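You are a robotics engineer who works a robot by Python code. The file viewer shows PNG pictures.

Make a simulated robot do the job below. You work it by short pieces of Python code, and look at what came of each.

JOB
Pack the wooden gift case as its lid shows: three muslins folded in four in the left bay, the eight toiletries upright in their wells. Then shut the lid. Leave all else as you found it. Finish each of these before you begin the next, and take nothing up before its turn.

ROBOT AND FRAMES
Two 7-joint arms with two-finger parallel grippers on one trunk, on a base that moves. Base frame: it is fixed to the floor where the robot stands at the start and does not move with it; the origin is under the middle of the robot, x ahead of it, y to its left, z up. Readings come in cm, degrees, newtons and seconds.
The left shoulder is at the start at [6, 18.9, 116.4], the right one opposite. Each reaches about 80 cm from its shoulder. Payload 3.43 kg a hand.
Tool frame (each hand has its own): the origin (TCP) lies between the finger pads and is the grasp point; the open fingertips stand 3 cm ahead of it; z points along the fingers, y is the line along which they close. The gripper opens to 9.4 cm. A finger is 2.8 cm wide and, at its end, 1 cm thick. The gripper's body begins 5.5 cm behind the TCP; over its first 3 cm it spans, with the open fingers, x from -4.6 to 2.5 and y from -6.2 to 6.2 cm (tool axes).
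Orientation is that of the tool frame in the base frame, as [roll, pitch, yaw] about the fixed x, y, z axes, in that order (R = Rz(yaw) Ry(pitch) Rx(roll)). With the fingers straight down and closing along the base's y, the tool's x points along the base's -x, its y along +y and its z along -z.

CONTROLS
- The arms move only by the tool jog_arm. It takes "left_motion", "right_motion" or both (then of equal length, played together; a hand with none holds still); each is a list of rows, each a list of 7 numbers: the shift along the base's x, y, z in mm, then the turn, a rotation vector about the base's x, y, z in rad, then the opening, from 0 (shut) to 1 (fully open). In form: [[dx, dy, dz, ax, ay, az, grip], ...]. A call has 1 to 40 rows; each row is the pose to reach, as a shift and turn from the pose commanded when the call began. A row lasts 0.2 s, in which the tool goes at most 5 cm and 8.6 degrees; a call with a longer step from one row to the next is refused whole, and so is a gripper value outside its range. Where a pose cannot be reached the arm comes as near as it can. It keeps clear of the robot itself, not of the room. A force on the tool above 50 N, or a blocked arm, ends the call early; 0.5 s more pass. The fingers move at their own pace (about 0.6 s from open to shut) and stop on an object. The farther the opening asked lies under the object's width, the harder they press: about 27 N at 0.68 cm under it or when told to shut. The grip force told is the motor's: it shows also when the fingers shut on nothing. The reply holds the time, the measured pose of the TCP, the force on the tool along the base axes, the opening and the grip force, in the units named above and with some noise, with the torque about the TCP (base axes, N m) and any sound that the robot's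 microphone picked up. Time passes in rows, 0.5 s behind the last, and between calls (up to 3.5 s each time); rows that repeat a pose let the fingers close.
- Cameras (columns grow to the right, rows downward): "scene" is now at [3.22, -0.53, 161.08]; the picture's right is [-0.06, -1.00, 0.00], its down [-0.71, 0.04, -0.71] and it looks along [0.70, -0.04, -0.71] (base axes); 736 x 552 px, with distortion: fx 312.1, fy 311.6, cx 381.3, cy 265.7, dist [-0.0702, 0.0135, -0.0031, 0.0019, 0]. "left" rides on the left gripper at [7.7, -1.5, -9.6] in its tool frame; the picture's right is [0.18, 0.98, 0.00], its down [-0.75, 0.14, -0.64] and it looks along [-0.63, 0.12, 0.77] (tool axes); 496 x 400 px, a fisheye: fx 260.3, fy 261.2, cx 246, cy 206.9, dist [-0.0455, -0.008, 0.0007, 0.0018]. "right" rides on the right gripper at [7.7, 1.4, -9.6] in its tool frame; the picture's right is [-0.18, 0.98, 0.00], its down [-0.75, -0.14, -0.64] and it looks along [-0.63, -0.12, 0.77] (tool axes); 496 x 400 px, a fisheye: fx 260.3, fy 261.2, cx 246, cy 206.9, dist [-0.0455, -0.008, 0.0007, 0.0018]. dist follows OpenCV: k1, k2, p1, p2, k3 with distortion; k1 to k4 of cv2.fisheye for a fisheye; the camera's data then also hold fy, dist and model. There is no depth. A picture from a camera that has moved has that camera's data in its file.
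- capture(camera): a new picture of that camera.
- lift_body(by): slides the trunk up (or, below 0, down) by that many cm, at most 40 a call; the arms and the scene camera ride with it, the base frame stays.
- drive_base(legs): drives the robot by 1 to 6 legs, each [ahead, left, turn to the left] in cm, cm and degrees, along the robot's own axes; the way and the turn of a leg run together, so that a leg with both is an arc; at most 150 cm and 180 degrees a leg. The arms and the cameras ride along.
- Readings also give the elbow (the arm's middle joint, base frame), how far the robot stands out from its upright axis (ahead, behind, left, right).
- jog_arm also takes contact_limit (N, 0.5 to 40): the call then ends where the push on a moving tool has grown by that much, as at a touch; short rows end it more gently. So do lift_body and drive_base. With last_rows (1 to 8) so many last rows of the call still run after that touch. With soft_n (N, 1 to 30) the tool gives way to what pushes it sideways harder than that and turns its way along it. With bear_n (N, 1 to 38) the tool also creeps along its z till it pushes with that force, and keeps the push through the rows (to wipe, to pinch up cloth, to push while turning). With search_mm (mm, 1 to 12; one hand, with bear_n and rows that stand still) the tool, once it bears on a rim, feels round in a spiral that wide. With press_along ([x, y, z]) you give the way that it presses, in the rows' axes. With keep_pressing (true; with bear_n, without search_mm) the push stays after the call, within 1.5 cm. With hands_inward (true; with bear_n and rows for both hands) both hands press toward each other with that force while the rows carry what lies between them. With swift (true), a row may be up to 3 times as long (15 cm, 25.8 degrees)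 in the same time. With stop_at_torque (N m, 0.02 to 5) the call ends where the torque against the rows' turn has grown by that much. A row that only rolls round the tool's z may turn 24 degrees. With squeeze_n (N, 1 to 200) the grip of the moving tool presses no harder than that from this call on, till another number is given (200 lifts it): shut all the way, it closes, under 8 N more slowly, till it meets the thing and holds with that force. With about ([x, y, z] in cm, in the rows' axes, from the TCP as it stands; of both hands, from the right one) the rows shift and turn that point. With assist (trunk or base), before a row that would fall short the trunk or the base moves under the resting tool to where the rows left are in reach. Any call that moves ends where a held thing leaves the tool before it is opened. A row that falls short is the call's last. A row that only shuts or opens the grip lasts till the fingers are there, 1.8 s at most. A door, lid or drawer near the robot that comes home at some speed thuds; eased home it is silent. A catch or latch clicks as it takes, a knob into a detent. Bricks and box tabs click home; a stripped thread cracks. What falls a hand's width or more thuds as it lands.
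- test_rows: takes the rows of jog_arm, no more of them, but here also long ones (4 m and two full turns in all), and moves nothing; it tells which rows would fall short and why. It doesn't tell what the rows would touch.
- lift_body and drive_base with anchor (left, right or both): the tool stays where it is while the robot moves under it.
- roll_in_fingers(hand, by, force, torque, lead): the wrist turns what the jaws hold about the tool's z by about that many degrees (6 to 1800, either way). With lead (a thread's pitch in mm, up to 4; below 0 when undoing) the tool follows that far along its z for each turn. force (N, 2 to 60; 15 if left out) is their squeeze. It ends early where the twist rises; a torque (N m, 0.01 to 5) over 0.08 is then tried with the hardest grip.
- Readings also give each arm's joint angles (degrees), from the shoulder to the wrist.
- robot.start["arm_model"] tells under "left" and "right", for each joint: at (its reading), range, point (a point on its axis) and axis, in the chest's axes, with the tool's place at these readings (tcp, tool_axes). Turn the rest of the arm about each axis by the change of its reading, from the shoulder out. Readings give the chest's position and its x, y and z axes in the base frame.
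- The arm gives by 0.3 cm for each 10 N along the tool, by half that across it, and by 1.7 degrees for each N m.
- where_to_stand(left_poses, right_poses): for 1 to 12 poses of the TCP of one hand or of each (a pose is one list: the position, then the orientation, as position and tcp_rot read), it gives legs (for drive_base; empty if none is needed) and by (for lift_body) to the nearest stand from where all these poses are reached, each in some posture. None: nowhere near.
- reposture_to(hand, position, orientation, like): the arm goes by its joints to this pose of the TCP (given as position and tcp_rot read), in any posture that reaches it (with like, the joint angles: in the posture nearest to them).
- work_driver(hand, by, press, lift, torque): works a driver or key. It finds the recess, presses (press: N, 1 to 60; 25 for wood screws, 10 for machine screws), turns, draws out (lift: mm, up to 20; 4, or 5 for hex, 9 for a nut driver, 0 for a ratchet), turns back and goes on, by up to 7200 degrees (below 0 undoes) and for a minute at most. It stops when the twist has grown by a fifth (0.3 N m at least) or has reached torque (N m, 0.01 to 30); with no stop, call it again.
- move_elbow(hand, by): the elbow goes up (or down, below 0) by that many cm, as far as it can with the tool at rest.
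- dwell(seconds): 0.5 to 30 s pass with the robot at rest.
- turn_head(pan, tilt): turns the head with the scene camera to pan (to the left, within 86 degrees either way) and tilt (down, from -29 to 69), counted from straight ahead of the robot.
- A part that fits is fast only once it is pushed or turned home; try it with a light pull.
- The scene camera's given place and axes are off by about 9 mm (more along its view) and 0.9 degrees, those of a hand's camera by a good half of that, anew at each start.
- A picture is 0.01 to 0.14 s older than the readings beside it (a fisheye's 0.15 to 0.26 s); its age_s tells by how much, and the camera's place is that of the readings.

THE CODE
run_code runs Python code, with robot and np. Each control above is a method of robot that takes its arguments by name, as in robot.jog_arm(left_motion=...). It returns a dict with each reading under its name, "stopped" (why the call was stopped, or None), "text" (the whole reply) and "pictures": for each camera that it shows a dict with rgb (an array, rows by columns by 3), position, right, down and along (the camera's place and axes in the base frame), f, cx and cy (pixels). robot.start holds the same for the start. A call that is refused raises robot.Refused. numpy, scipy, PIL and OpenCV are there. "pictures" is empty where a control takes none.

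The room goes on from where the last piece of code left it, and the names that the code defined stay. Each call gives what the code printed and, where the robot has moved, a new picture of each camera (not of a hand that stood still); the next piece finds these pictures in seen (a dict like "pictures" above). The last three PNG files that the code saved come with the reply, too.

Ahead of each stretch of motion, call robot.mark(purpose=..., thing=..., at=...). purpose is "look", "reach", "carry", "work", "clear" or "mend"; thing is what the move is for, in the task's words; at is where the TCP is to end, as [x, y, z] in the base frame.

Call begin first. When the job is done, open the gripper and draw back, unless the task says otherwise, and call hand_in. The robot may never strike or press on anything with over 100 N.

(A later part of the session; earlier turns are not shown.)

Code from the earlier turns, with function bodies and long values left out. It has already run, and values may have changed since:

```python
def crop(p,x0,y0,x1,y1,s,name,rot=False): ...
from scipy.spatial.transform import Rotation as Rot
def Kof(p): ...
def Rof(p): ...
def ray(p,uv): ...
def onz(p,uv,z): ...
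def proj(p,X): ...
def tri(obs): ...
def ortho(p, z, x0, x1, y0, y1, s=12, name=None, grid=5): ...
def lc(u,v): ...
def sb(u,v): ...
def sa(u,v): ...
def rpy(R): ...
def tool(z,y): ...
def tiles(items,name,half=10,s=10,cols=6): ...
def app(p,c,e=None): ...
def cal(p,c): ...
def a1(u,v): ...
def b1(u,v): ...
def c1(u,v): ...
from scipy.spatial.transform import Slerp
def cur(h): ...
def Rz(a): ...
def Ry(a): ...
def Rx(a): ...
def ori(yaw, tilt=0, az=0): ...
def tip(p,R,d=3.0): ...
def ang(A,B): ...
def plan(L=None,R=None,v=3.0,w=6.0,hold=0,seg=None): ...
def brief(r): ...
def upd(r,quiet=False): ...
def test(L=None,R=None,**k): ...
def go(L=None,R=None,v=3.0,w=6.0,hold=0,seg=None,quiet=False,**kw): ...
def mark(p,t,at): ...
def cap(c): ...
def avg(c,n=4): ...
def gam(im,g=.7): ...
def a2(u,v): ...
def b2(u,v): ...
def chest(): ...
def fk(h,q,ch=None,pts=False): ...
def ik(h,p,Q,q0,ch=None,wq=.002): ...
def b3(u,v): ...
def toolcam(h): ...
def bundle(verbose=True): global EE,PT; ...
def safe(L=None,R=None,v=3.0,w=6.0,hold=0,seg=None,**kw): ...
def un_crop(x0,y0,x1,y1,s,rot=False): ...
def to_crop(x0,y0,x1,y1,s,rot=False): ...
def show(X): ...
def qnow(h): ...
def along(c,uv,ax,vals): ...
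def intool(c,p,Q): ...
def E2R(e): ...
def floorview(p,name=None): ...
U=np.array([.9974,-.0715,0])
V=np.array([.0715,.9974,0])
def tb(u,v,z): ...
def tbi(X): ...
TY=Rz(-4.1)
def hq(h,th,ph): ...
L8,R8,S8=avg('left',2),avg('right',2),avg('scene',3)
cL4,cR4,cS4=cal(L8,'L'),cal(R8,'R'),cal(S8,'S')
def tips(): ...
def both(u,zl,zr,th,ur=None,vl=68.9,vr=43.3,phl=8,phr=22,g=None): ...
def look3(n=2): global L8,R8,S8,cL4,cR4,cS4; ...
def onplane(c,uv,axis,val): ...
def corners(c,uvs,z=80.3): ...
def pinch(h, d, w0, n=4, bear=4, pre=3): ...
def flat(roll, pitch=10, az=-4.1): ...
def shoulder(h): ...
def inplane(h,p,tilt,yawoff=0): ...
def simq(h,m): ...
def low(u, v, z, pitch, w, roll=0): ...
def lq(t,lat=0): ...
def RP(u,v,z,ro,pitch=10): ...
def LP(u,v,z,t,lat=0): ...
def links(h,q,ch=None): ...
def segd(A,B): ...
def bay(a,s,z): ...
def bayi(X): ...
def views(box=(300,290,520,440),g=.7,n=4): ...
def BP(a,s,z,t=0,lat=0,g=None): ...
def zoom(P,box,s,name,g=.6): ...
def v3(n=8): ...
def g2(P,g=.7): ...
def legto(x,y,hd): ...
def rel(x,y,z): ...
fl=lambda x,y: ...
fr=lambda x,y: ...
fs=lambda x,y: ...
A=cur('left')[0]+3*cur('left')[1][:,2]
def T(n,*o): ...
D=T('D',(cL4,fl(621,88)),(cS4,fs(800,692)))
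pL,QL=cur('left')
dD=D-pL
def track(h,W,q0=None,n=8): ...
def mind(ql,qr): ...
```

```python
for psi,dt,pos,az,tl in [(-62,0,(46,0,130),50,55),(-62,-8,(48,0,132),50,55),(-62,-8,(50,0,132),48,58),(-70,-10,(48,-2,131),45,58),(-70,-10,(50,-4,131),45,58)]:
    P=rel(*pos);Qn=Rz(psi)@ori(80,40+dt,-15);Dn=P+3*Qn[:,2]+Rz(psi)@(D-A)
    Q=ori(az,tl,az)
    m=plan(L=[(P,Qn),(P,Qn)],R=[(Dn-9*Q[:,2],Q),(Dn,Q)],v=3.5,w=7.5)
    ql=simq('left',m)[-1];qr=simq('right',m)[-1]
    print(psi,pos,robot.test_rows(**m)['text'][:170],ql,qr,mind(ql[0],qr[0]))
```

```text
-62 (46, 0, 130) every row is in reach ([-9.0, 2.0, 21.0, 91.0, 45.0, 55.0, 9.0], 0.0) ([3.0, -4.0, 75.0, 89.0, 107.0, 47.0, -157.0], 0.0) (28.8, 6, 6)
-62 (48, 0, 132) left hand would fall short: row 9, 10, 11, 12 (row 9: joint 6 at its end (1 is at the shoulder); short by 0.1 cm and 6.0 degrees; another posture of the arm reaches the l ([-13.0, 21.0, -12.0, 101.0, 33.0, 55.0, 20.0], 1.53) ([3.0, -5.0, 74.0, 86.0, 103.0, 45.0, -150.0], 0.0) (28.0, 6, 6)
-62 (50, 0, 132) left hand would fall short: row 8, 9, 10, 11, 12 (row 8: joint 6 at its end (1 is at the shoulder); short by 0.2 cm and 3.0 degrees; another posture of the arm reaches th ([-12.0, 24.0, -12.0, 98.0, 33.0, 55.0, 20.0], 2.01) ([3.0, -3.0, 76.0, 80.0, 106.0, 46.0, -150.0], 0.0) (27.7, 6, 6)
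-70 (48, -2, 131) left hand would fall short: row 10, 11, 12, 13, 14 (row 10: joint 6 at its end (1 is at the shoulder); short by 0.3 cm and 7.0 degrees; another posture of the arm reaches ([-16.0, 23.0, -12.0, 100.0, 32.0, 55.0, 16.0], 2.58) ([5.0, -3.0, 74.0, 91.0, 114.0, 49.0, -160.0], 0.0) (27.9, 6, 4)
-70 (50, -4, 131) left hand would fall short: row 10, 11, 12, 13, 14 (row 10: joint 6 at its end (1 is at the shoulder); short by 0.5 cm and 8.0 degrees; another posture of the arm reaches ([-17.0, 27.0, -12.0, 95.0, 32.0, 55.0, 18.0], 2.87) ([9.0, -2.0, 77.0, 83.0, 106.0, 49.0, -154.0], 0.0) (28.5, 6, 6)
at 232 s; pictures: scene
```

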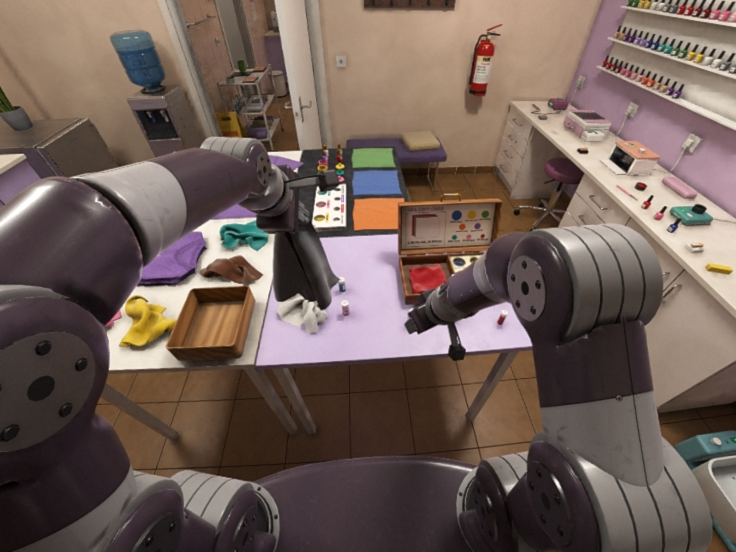

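```python
psi=-62;P=rel(46,0,129.5);Qn=Rz(psi)@QL;Dn=P+Rz(psi)@dD;Q=ori(52,55,52)
mark('reach','grey muslin',Dn-10*Q[:,2])
r=safe(L=[(P,Qn)],R=[(Dn-10*Q[:,2],Q,.5)],v=3,w=6,hold=3)
look3(8);print(Dn,proj(cS4,Dn),proj(cL4,Dn),proj(cR4,Dn))
zoom(S8,(300,220,440,360),7,'s.png',.5);zoom(L8,(230,60,400,240),5,'l.png',.5);zoom(R8,(130,60,400,300),4,'r.png',.5)
```

```text
left [28.3, 39.96, 129.55] [-140.3, -3.3, -163.1] F [0.2, 0.3, -0.1] w 0.21 27.0 q [-9.4, 3.0, 19.2, 92.9, 44.9, 54.0, 8.2]
right [20.22, 26.36, 111.32] [179.4, 55.2, -128.5] F [0.2, 0.0, -0.1] w 4.8 0.1 q [21.0, -6.0, 56.8, 110.4, 88.9, 53.4, -156.6]
t 235.2 base [-17.55, 43.51, -4.4] stopped None ["left joints allow a turn about the tool's z of: [180.0, -160.0]", "right joints allow a turn about the tool's z of: [340.0, -20.0]", 'stops so far: 2, the hardest at 50 N']
[ 25.29066328  32.82356798 105.51      ] [391.5403542  331.81056932] [334.31051619  85.02880006] [245.92608156 128.99101743]
at 236 s; pictures: scene, right, left, s.png, l.png, r.png
```

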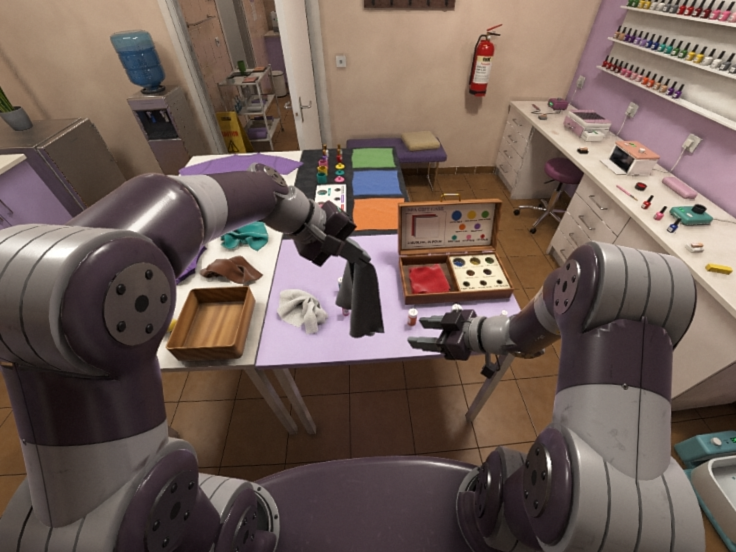

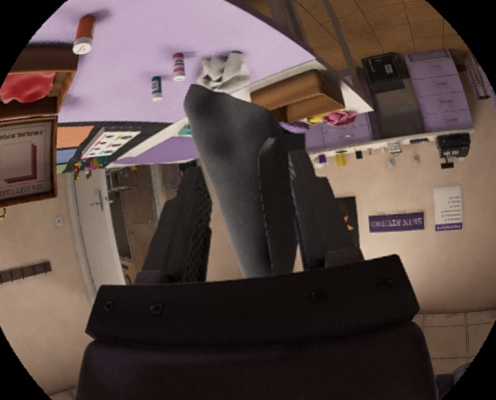

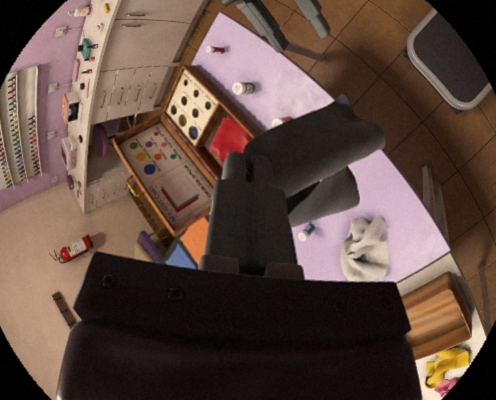

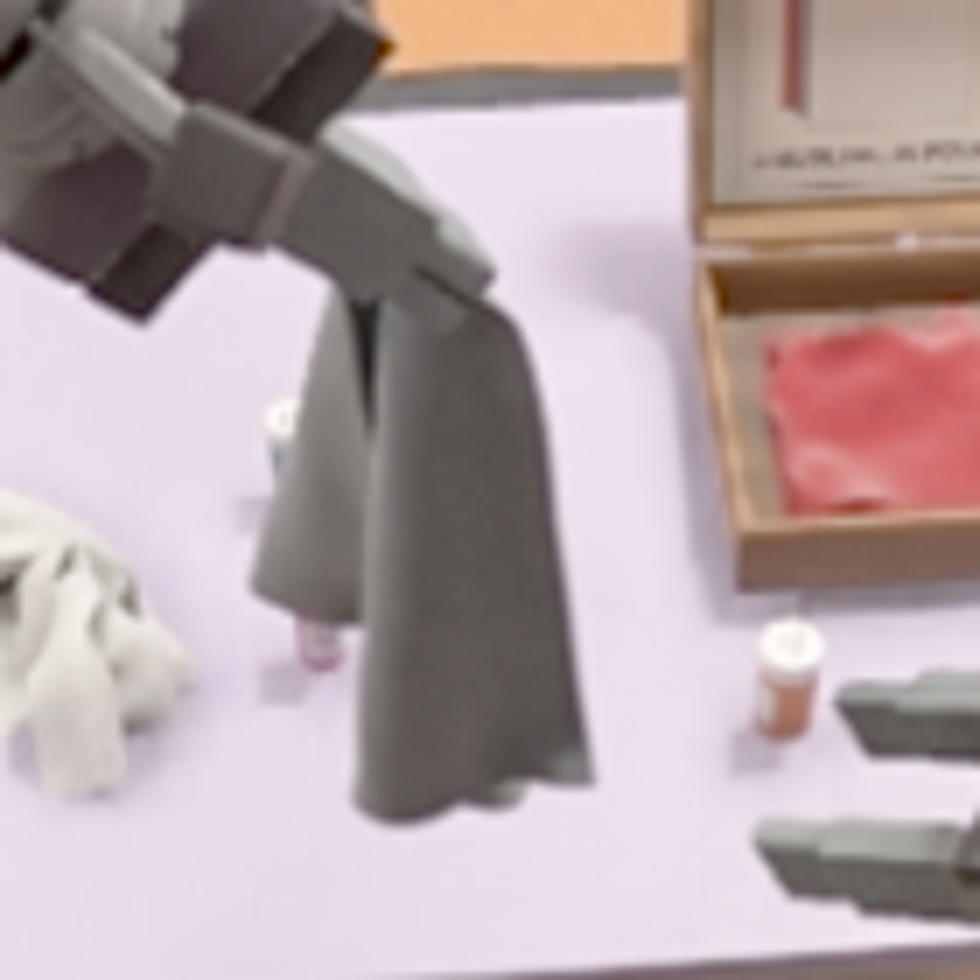

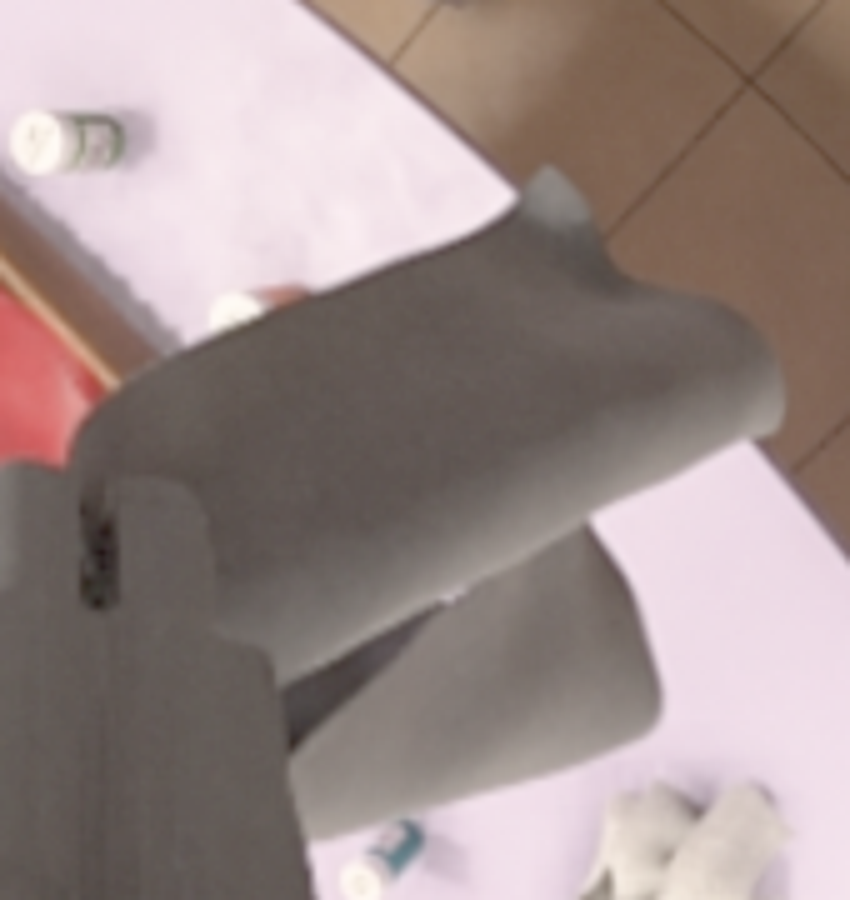

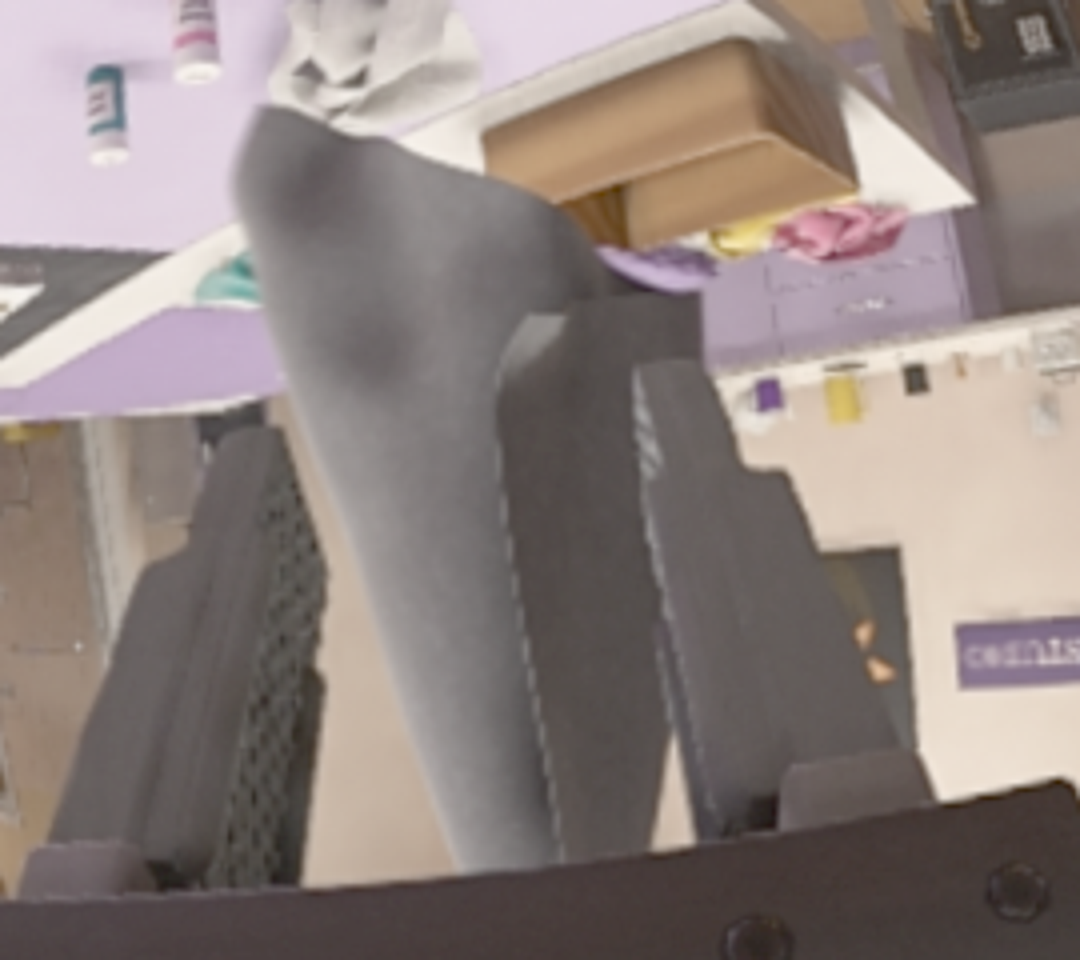

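```python
fl=lambda x,y:np.array([230+x/5,60+y/5]);fr=lambda x,y:np.array([130+x/4,60+y/4]);fs=lambda x,y:np.array([300+x/7,220+y/7])
A=cur('left')[0]+3*cur('left')[1][:,2]
D=T('D',(cL4,fl(548,165)),(cS4,fs(595,783)),(cR4,fr(527,315)))
T('D LS',(cL4,fl(548,165)),(cS4,fs(595,783)));T('D RS',(cS4,fs(595,783)),(cR4,fr(527,315)))
N=T('notch',(cL4,fl(615,272)),(cS4,fs(530,780)))
Lb=T('lobe',(cL4,fl(780,400)),(cS4,fs(385,825)),(cR4,fr(700,295)))
p,Q=cur('right')
for X in (D,N,Lb,A): print((Q.T@(X-p)).round(1))
for f in (.1,.25,.5): X=D+(A-D)*f;print((proj(cR4,X)-[130,60])*4,(proj(cS4,X)-[300,220])*7)
```

```text
D [ 25.27  34.37 106.28] [ -3.5  -3.7 -21. ] 21.6 2.2
D LS [ 25.63  34.18 105.46] [ -3.1  -3.9 -21.8] 22.3 1.4
D RS [ 25.07  34.42 106.3 ] [ -3.7  -3.7 -20.9] 21.6 0.5
notch [ 27.21  36.52 103.44] [ -1.5  -1.6 -23.8] 23.9 1.2
lobe [ 25.54  41.98 105.28] [ -3.2   3.9 -22. ] 22.5 5.2
[-1.2  0.9 10.6]
[-0.6  0.7 14.6]
[-3.9  5.4 16.3]
[-21.3   0.6   2.8]
[535.36669216 413.16467501] [583.82948726 734.01902298]
[555.74656237 556.23242119] [564.84670552 667.20563572]
[583.4775096  769.00141345] [530.68520463 546.72575727]
at 236 s; pictures: none, as the robot has not moved
```

```python
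p,Q=cur('right');P=p+Q@np.array([-2.2,.8,9.9])
mark('reach','grey muslin',P)
r=safe(R=[(p+Q@np.array([-1.9,.8,5]),Q,.45),(P,Q,.4)],v=2)
look3(6);zoom(S8,(320,260,440,360),8,'s.png',.5);zoom(L8,(280,50,400,170),7,'l.png',.5);zoom(R8,(160,60,360,300),4,'r.png',.5)
```

```text
left [28.26, 40.0, 129.56] [-140.3, -3.3, -163.0] F [0.2, 0.3, -0.4] w 0.21 26.8 q [-9.4, 2.8, 19.2, 93.0, 44.9, 54.0, 8.2]
right [25.3, 34.29, 107.39] [179.7, 55.3, -128.2] F [-0.1, 0.1, -0.5] w 3.81 0.1 q [1.2, 1.2, 63.7, 97.6, 109.5, 47.6, -159.7]
t 237.8 base [-17.55, 43.51, -4.4] stopped None ["right joints allow a turn about the tool's z of: [350.0, -30.0]", 'stops so far: 2, the hardest at 50 N']
at 238 s; pictures: scene, right, s.png, l.png, r.png
```

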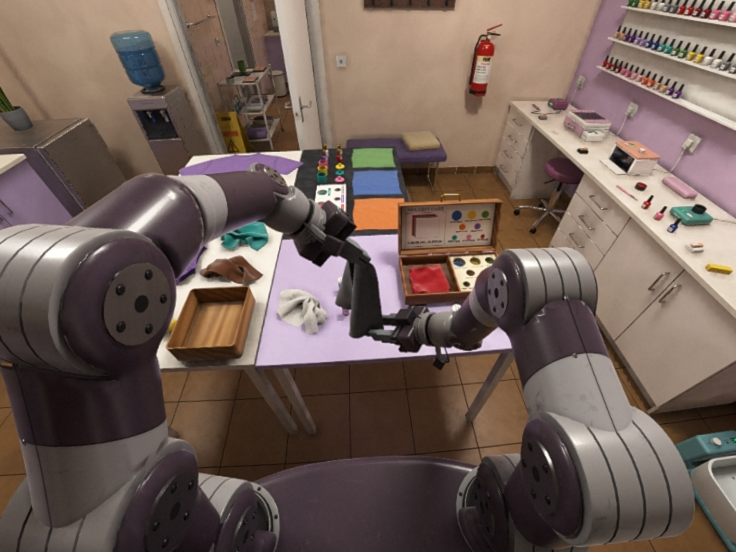

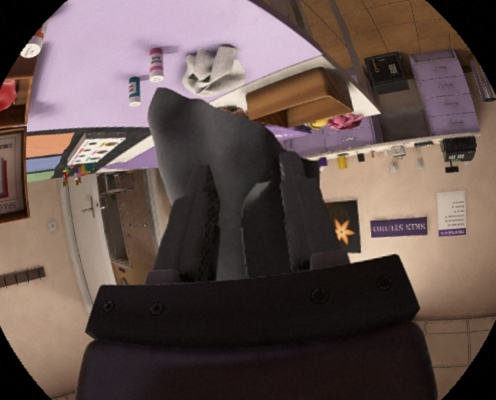

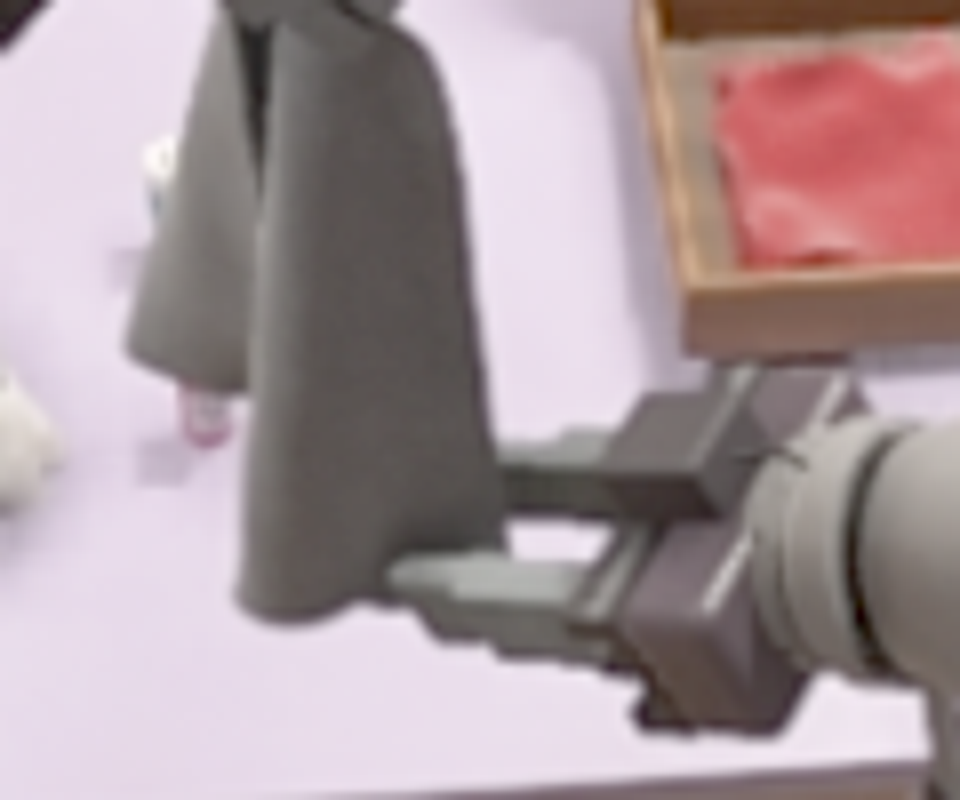

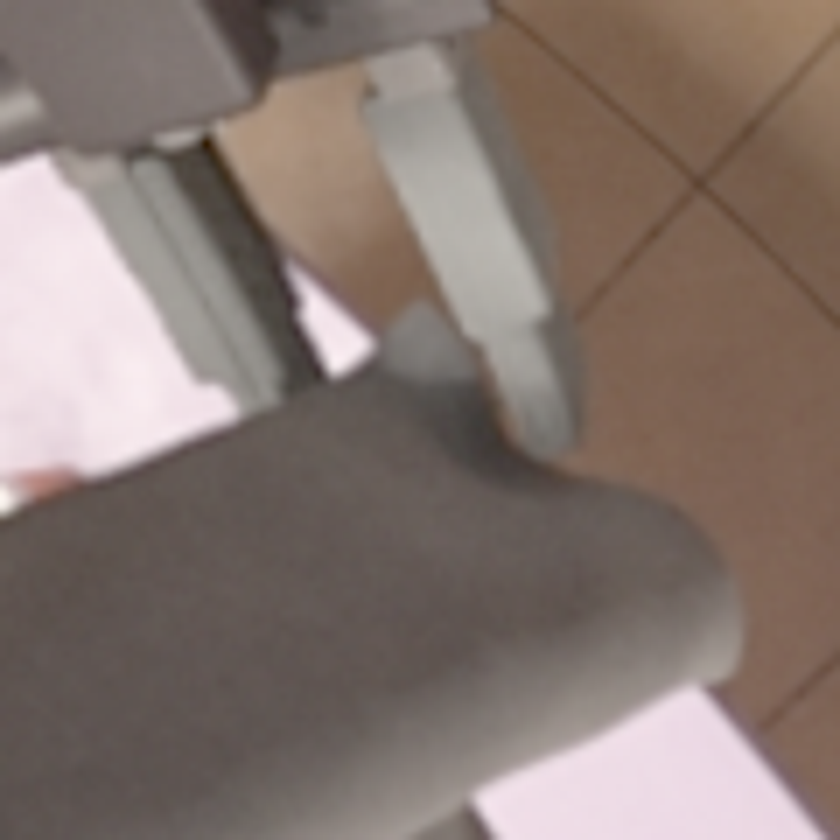

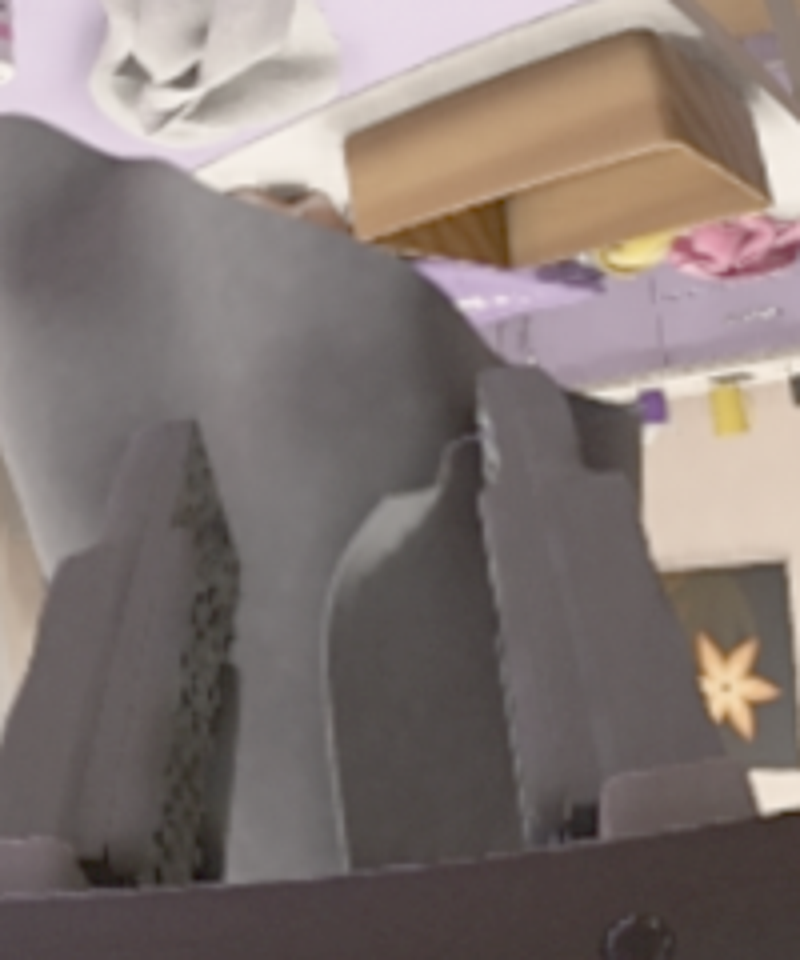

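```python
def hq2(h,th,ph,yaw): return TY@Ry(-th)@Rx(ph)@ori(yaw)
def HP(h,u,v,z,th,ph,yaw=90): Q=hq2(h,th,ph,yaw);return (tip(tb(u,v,z),Q),Q)
pr,Qr=cur('right');pl,Ql=cur('left')
for phl,phr in [(-30,5),(-22,10)]:
    WL=[(pl,Ql,0),HP('left',-6,65,40,27,phl)];WR=[(pr,Qr,0),HP('right',-6,44.8,37.5,27,phr)]
    m=plan(L=WL,R=WR,seg=[4,14]);ql=simq('left',m)[-1];qr=simq('right',m)[-1]
    print(robot.test_rows(**m)['text'][:250],ql,qr,mind(ql[0],qr[0]))
c0,C0=chest()
for dz in (-10,-14,-18):
    ch=(c0+[0,0,dz],C0);a,b=ql[0],qr[0];print(dz)
    for u,z,th in [(-6,37.5+dz,27),(9,18,28),(15,14,30),(9,10,25),(3.6,2.3,22)]:
        a,ea=ik('left',*HP('left',u,65,z+2.5,th,-30),np.array(a),ch);b,eb=ik('right',*HP('right',u,44.8,z,th,5),np.array(b),ch);print('  ',u,z,a,ea,b,eb)
```

```text
every row is in reach ([4.0, -8.0, 28.0, 112.0, 58.0, 38.0, 34.0], 0.0) ([-12.0, 6.0, 0.0, 130.0, -1.0, 16.0, -79.0], 0.0) (25.2, 6, 6)
every row is in reach ([-2.0, -7.0, 22.0, 116.0, 47.0, 29.0, 49.0], 0.0) ([-7.0, 2.0, 8.0, 126.0, 23.0, 17.0, -106.0], 0.0) (25.3, 6, 6)
-10
   -6 27.5 [  4.  -7.  27. 113.  59.  38.  34.] 0.0 [-12.   2.   8. 126.  -1.  17. -79.] 0.0
   9 18 [ 3. 28. 25. 83. 63. 35. 29.] 0.0 [ -8.  35.   8.  97.   7.  13. -90.] 0.0
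   15 14 [ 2. 43. 21. 69. 62. 36. 31.] 0.0 [ -7.  48.   6.  83.   7.  13. -91.] 0.0
   9 10 [ 3. 37. 30. 77. 69. 33. 22.] 0.0 [ -8.  44.  12.  91.  14.   8. -97.] 0.0
   3.6 2.3 [ 3. 36. 44. 76. 83. 31.  5.] 0.0 [ -8.  54.   6. 104. -19.  -6. -63.] 0.01
-14
   -6 23.5 [  4.  -7.  27. 113.  59.  38.  34.] 0.0 [-12.   2.   8. 126.  -1.  17. -79.] 0.0
   9 18 [ 3. 25. 21. 84. 57. 38. 37.] 0.0 [ -8.  31.   5.  96.   5.  19. -88.] 0.0
   15 14 [ 2. 40. 18. 70. 57. 38. 37.] 0.0 [ -7.  45.   4.  83.   5.  18. -89.] 0.0
   9 10 [ 3. 33. 26. 80. 63. 35. 29.] 0.0 [ -8.  40.   9.  93.   9.  13. -92.] 0.0
   3.6 2.3 [ 3. 31. 40. 81. 78. 32. 11.] 0.0 [  -8.   31.   38.   85.   24.    5. -107.] 0.0
-18
   -6 19.5 [  4.  -7.  27. 113.  59.  38.  34.] 0.0 [-12.   2.   8. 126.  -1.  17. -79.] 0.0
   9 18 [ 3. 23. 18. 83. 51. 41. 45.] 0.0 [ -8.  29.   3.  95.   3.  25. -87.] 0.0
   15 14 [ 2. 37. 16. 70. 52. 41. 44.] 0.0 [ -7.  42.   2.  83.   4.  24. -88.] 0.0
   9 10 [ 3. 29. 23. 81. 58. 38. 36.] 0.0 [ -8.  36.   7.  94.   6.  18. -89.] 0.0
   3.6 2.3 [ 3. 26. 37. 85. 72. 33. 19.] 0.0 [  -8.   33.   21.   97.   18.    6. -101.] 0.0
at 238 s; pictures: scene
```

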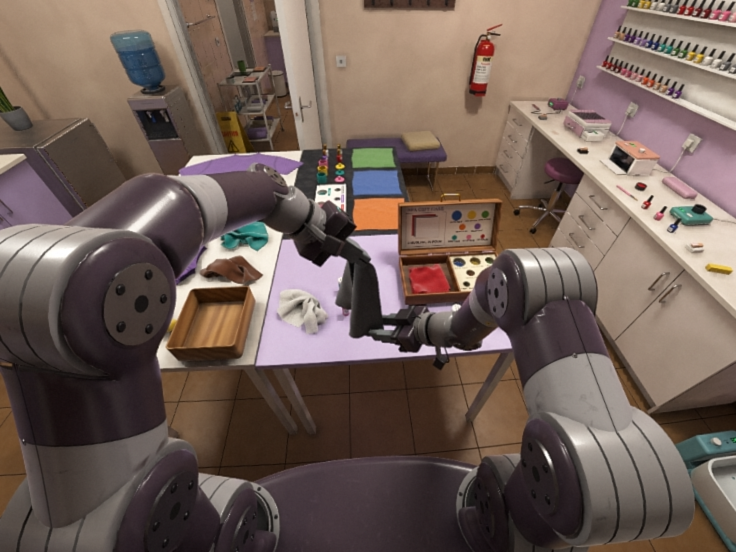

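```python
WL=[(pl,Ql,0),HP('left',-6,64.8,40,22,-32)];WR=[(pr,Qr,0),HP('right',-6,44.8,37.5,20,4)]
mark('carry','grey muslin',WR[-1][0])
r=safe(L=WL,R=WR,seg=[5,14],hold=2)
look3(6);zoom(S8,(270,230,470,410),5,'s.png',.5);zoom(L8,(0,0,496,400),2,'l.png',.5);zoom(R8,(0,0,496,400),2,'r.png',.5)
```

```text
left [26.65, 50.1, 122.28] [-154.3, -29.1, -107.4] F [0.0, -0.9, 0.1] w 0.21 26.8 q [4.3, -3.6, 24.6, 110.7, 54.0, 42.6, 40.1]
right [25.06, 28.46, 120.39] [-160.1, 3.5, -92.7] F [0.1, 1.2, -0.6] w 0.18 27.4 q [-11.6, 6.8, 4.2, 120.8, -0.2, 27.9, -79.4]
t 243.4 base [-17.55, 43.51, -4.4] stopped None ["left joints allow a turn about the tool's z of: [220.0, -130.0]", "right joints allow a turn about the tool's z of: [250.0, -90.0]", 'stops so far: 2, the hardest at 50 N']
at 244 s; pictures: scene, right, left, s.png, l.png, r.png
```

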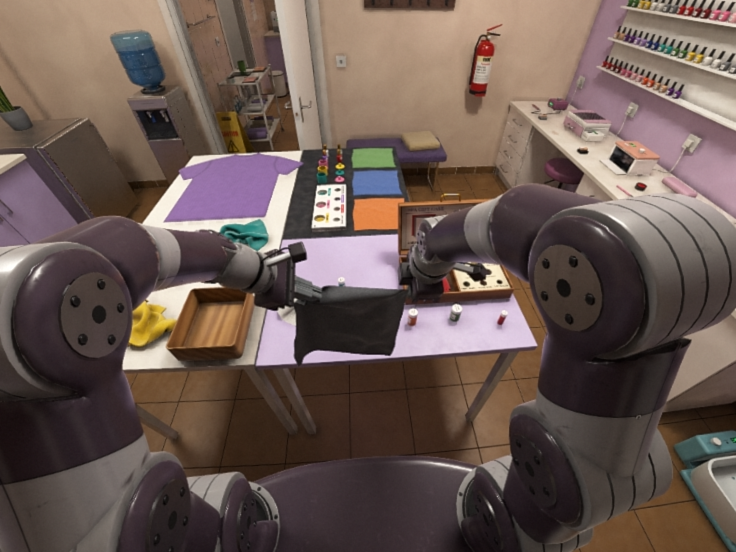

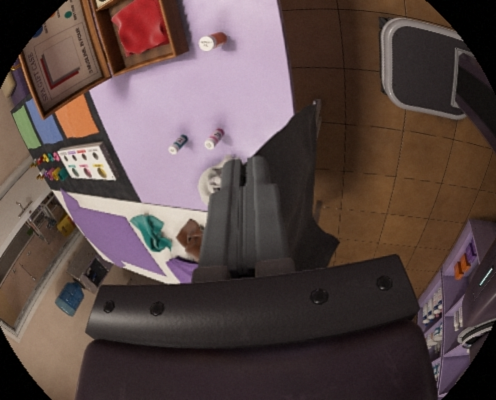

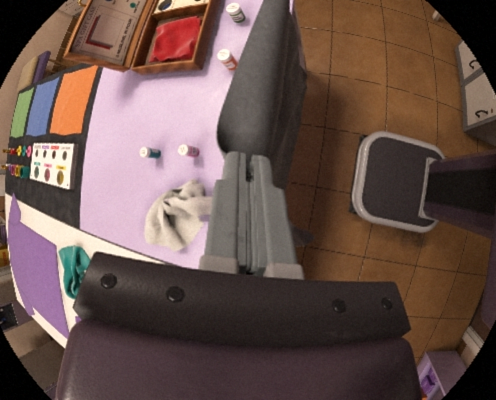

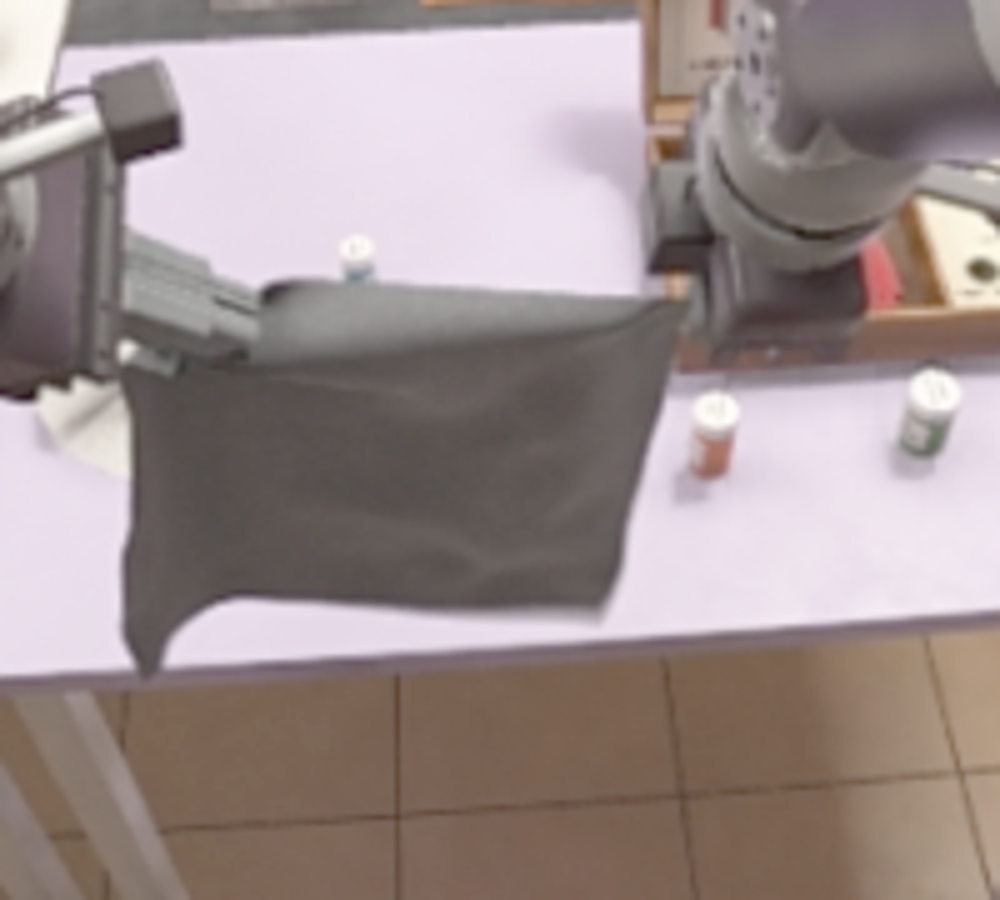

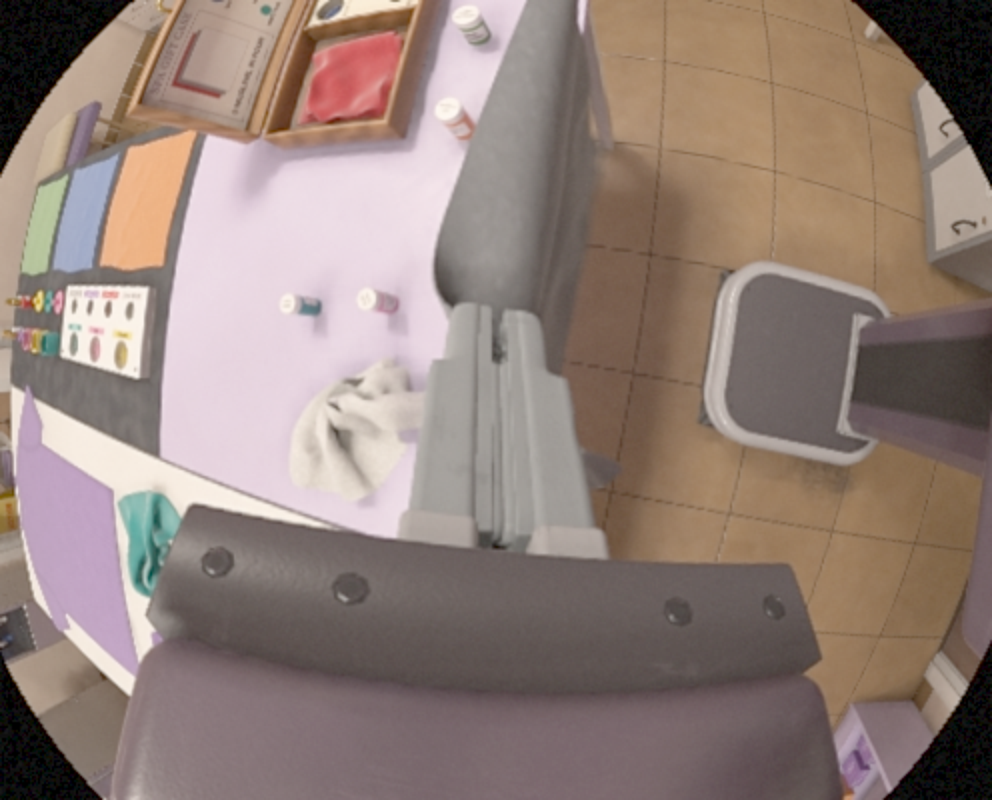

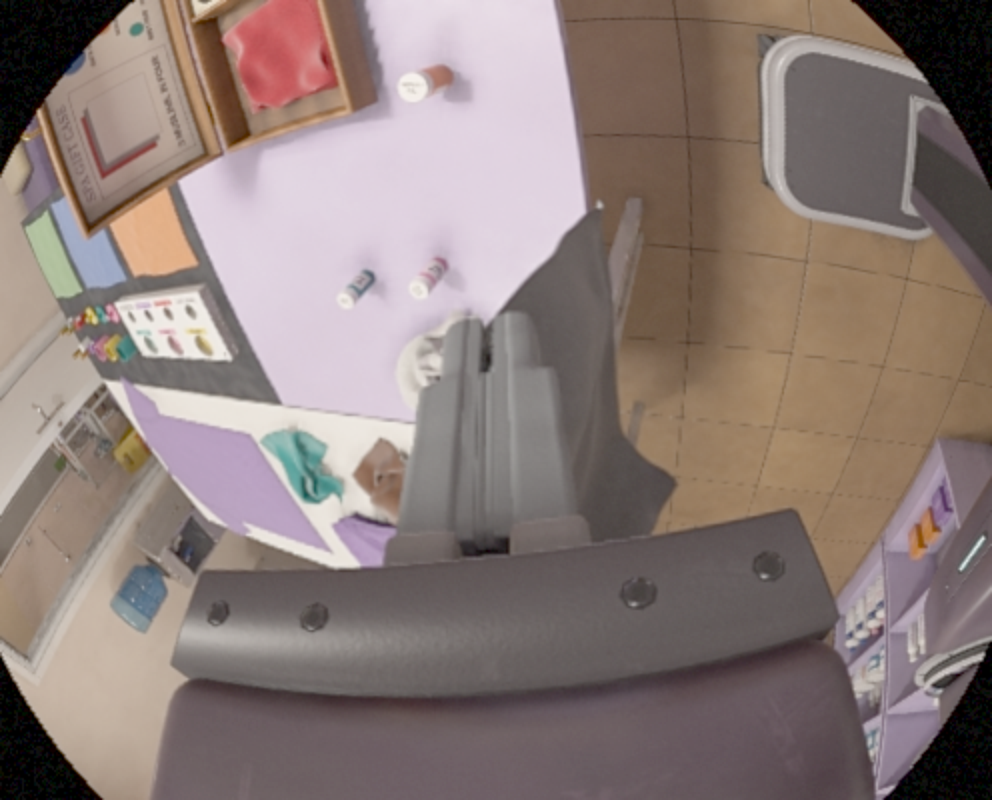

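```python
fs=lambda x,y:np.array([270+x/5,230+y/5]);h2=lambda x,y:np.array([x/2,y/2])
def TT(n,*o):
    X,e=tri(list(o));print(n,tbi(X),np.abs(e).max());return X
TT('hem L',(cS4,fs(150,678)),(cR4,h2(678,482)),(cL4,h2(620,467)))
TT('hem R',(cS4,fs(603,620)),(cR4,h2(600,203)))
for n,uv in [('hem mid L',(230,598)),('hem mid',(420,608)),('top L',(122,365)),('side L',(125,560)),('top R',(685,303)),('bulge',(275,285))]: print(n,onplane(cS4,fs(*uv),'u',-6))
tips();zoom(S8,(285,265,365,325),12,'s.png',.45);zoom(L8,(190,0,330,260),4,'l.png',.6)
```

```text
hem L [-11.1  71.2  20.1] 6.3
hem R [-5.5 49.3 13.4] 4.0
hem mid L [-6.  68.1 17.8]
hem mid [-6.  58.5 15.6]
top L [-6.  69.7 37.2]
side L [-6.  72.6 22. ]
top R [-6.  46.2 39.2]
bulge [-6.  62.7 41.8]
left tip [-5.9 64.8 39.9]
right tip [-5.9 44.9 37.6]
at 244 s; pictures: s.png, l.png
```

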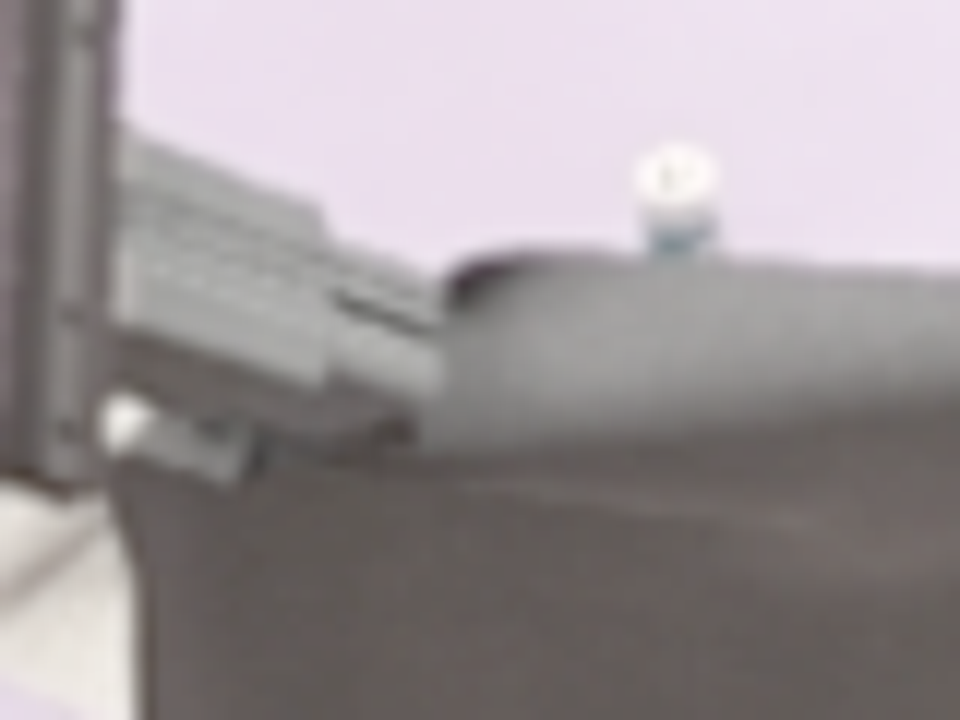

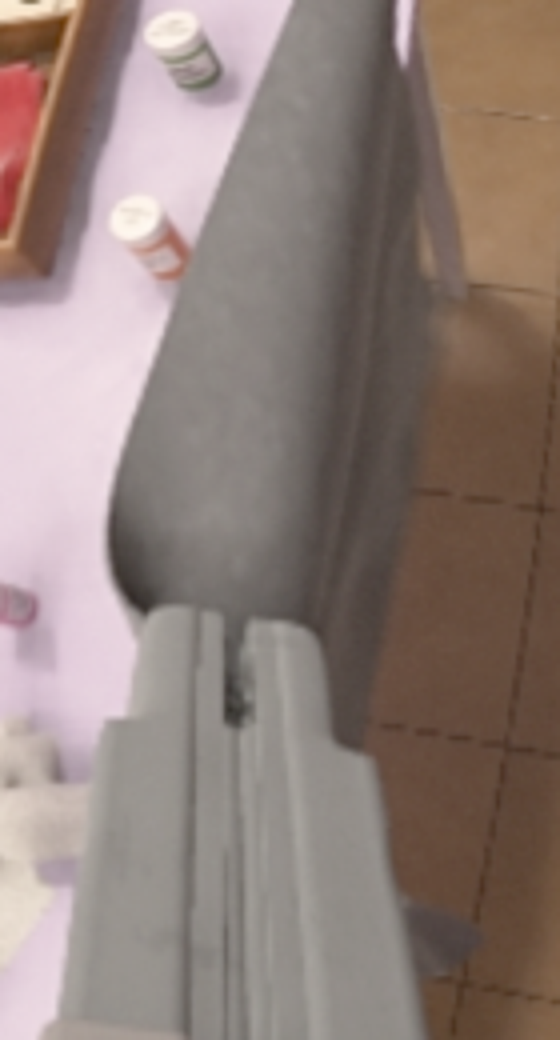

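```python
for ph,zr in [(-20,50),(-10,50),(-20,46)]:
  PR=HP('right',-6,52,zr,25,ph);tR=PR[0]+3*PR[1][:,2]
  for az,tl in [(-60,55),(-50,55)]:
    Ql=ori(az+180,tl,az);tL=tR+V*5.5-U*3+[0,0,-18]
    m=plan(L=[(tL-3*Ql[:,2],Ql)],R=[PR],v=2.5);ql=simq('left',m)[-1];qr=simq('right',m)[-1]
    print(ph,zr,az,robot.test_rows(**m)['text'][:200],ql,qr,mind(ql[0],qr[0]))
```

```text
-20 50 -60 right hand would fall short: row 7, 8, 9 (row 7: joint 6 at its end (1 is at the shoulder); short by 2.0 cm and 3.0 degrees; another posture of the arm reaches the last pose; with assist the robot loo ([-3.0, -7.0, 50.0, 116.0, 112.0, 44.0, 24.0], 0.0) ([-36.0, 14.0, -12.0, 113.0, -36.0, 55.0, -34.0], 4.44) (20.0, 3, 4)
-20 50 -50 right hand would fall short: row 7, 8, 9, 10 (row 7: joint 6 at its end (1 is at the shoulder); short by 0.5 cm and 1.0 degrees; another posture of the arm reaches the last pose; with assist the robot ([-9.0, -18.0, 60.0, 115.0, 129.0, 38.0, 22.0], 0.0) ([-36.0, 14.0, -12.0, 113.0, -36.0, 55.0, -34.0], 4.44) (20.4, 6, 6)
-10 50 -60 right hand would fall short: row 8, 9 (row 8: joint 6 at its end (1 is at the shoulder); short by 1.1 cm and 1.0 degrees; another posture of the arm reaches the last pose; with assist the robot looks  ([-3.0, -7.0, 50.0, 116.0, 112.0, 44.0, 24.0], 0.0) ([-33.0, 12.0, -12.0, 110.0, -26.0, 55.0, -43.0], 1.39) (22.4, 6, 6)
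-10 50 -50 right hand would fall short: row 9, 10 (row 9: joint 6 at its end (1 is at the shoulder); short by 1.2 cm and 1.0 degrees; another posture of the arm reaches the last pose; with assist the robot looks ([-9.0, -18.0, 60.0, 115.0, 129.0, 38.0, 22.0], 0.0) ([-33.0, 12.0, -12.0, 110.0, -26.0, 55.0, -43.0], 1.39) (22.0, 6, 6)
-20 46 -60 right hand would fall short: row 8, 9 (row 8: joint 6 at its end (1 is at the shoulder); short by 1.6 cm and 3.0 degrees; another posture of the arm reaches the last pose; with assist the robot looks  ([-3.0, -3.0, 58.0, 111.0, 118.0, 47.0, 16.0], 0.0) ([-37.0, 18.0, -12.0, 114.0, -37.0, 55.0, -30.0], 2.41) (18.6, 4, 5)
-20 46 -50 right hand would fall short: row 8, 9, 10 (row 8: joint 6 at its end (1 is at the shoulder); short by 0.4 cm and 1.0 degrees; another posture of the arm reaches the last pose; with assist the robot lo ([-9.0, -13.0, 66.0, 111.0, 135.0, 43.0, 14.0], 0.0) ([-37.0, 18.0, -12.0, 114.0, -37.0, 55.0, -30.0], 2.41) (18.7, 3, 4)
at 246 s; pictures: scene
```

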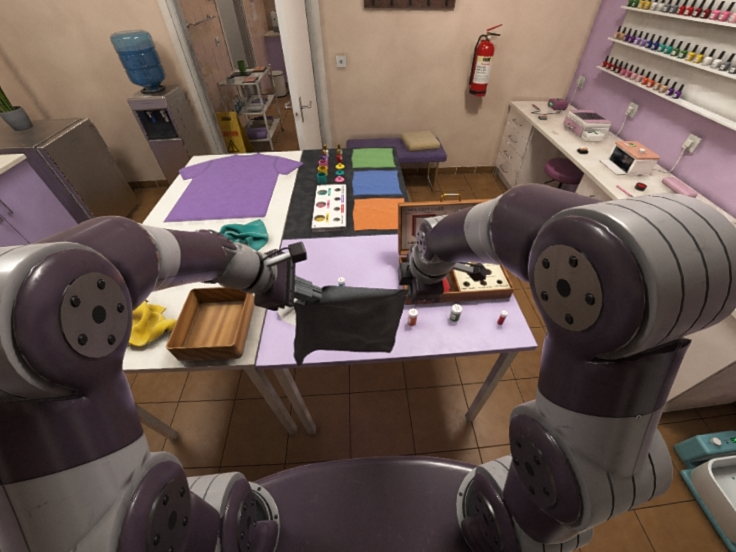

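```python
PR=HP('right',-6,51,47,24,0);tR=PR[0]+3*PR[1][:,2]
Ql=ori(180-68,55,-68);tL=tR+V*8-U*1+[0,0,-16]
p1=tL-3*Ql[:,2];p2=p1-7*Ql[:,2]+[0,0,-6]
WL=[(p1,Ql,0),(p1,Ql,.45),(p2,Ql,.5)];WR=[PR,PR,PR]
m=plan(L=WL,R=WR,seg=[7,3,4]);ql=simq('left',m)[-1];qr=simq('right',m)[-1]
print(robot.test_rows(**m)['text'][:200],ql,qr,mind(ql[0],qr[0]))
mark('mend','grey muslin',p2)
r=safe(L=WL,R=WR,seg=[7,3,4],hold=3)
look3(6);zoom(S8,(290,220,460,400),6,'s.png',.5);zoom(L8,(0,0,496,400),2,'l.png',.5);zoom(R8,(0,0,496,400),2,'r.png',.5)
```

```text
every row is in reach ([14.0, 3.0, 49.0, 111.0, 90.0, 53.0, 21.0], 0.0) ([-26.0, 5.0, -2.0, 110.0, -14.0, 46.0, -56.0], 0.0) (28.6, 6, 6)
left [22.9, 50.42, 110.77] [179.5, -55.1, -67.6] F [0.2, 0.5, 0.0] w 4.62 0.0 q [14.4, 3.9, 47.3, 112.2, 90.0, 53.4, 20.6]
right [25.18, 34.79, 129.73] [-156.1, 0.1, -94.1] F [0.4, -0.3, -0.5] w 0.18 26.7 q [-25.9, 4.6, -2.3, 110.9, -14.0, 45.7, -56.6]
t 249.8 base [-17.55, 43.51, -4.4] stopped None ["left joints allow a turn about the tool's z of: [200.0, -160.0]", "right joints allow a turn about the tool's z of: [220.0, -110.0]", 'stops so far: 2, the hardest at 50 N']
at 250 s; pictures: scene, right, left, s.png, l.png, r.png
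```

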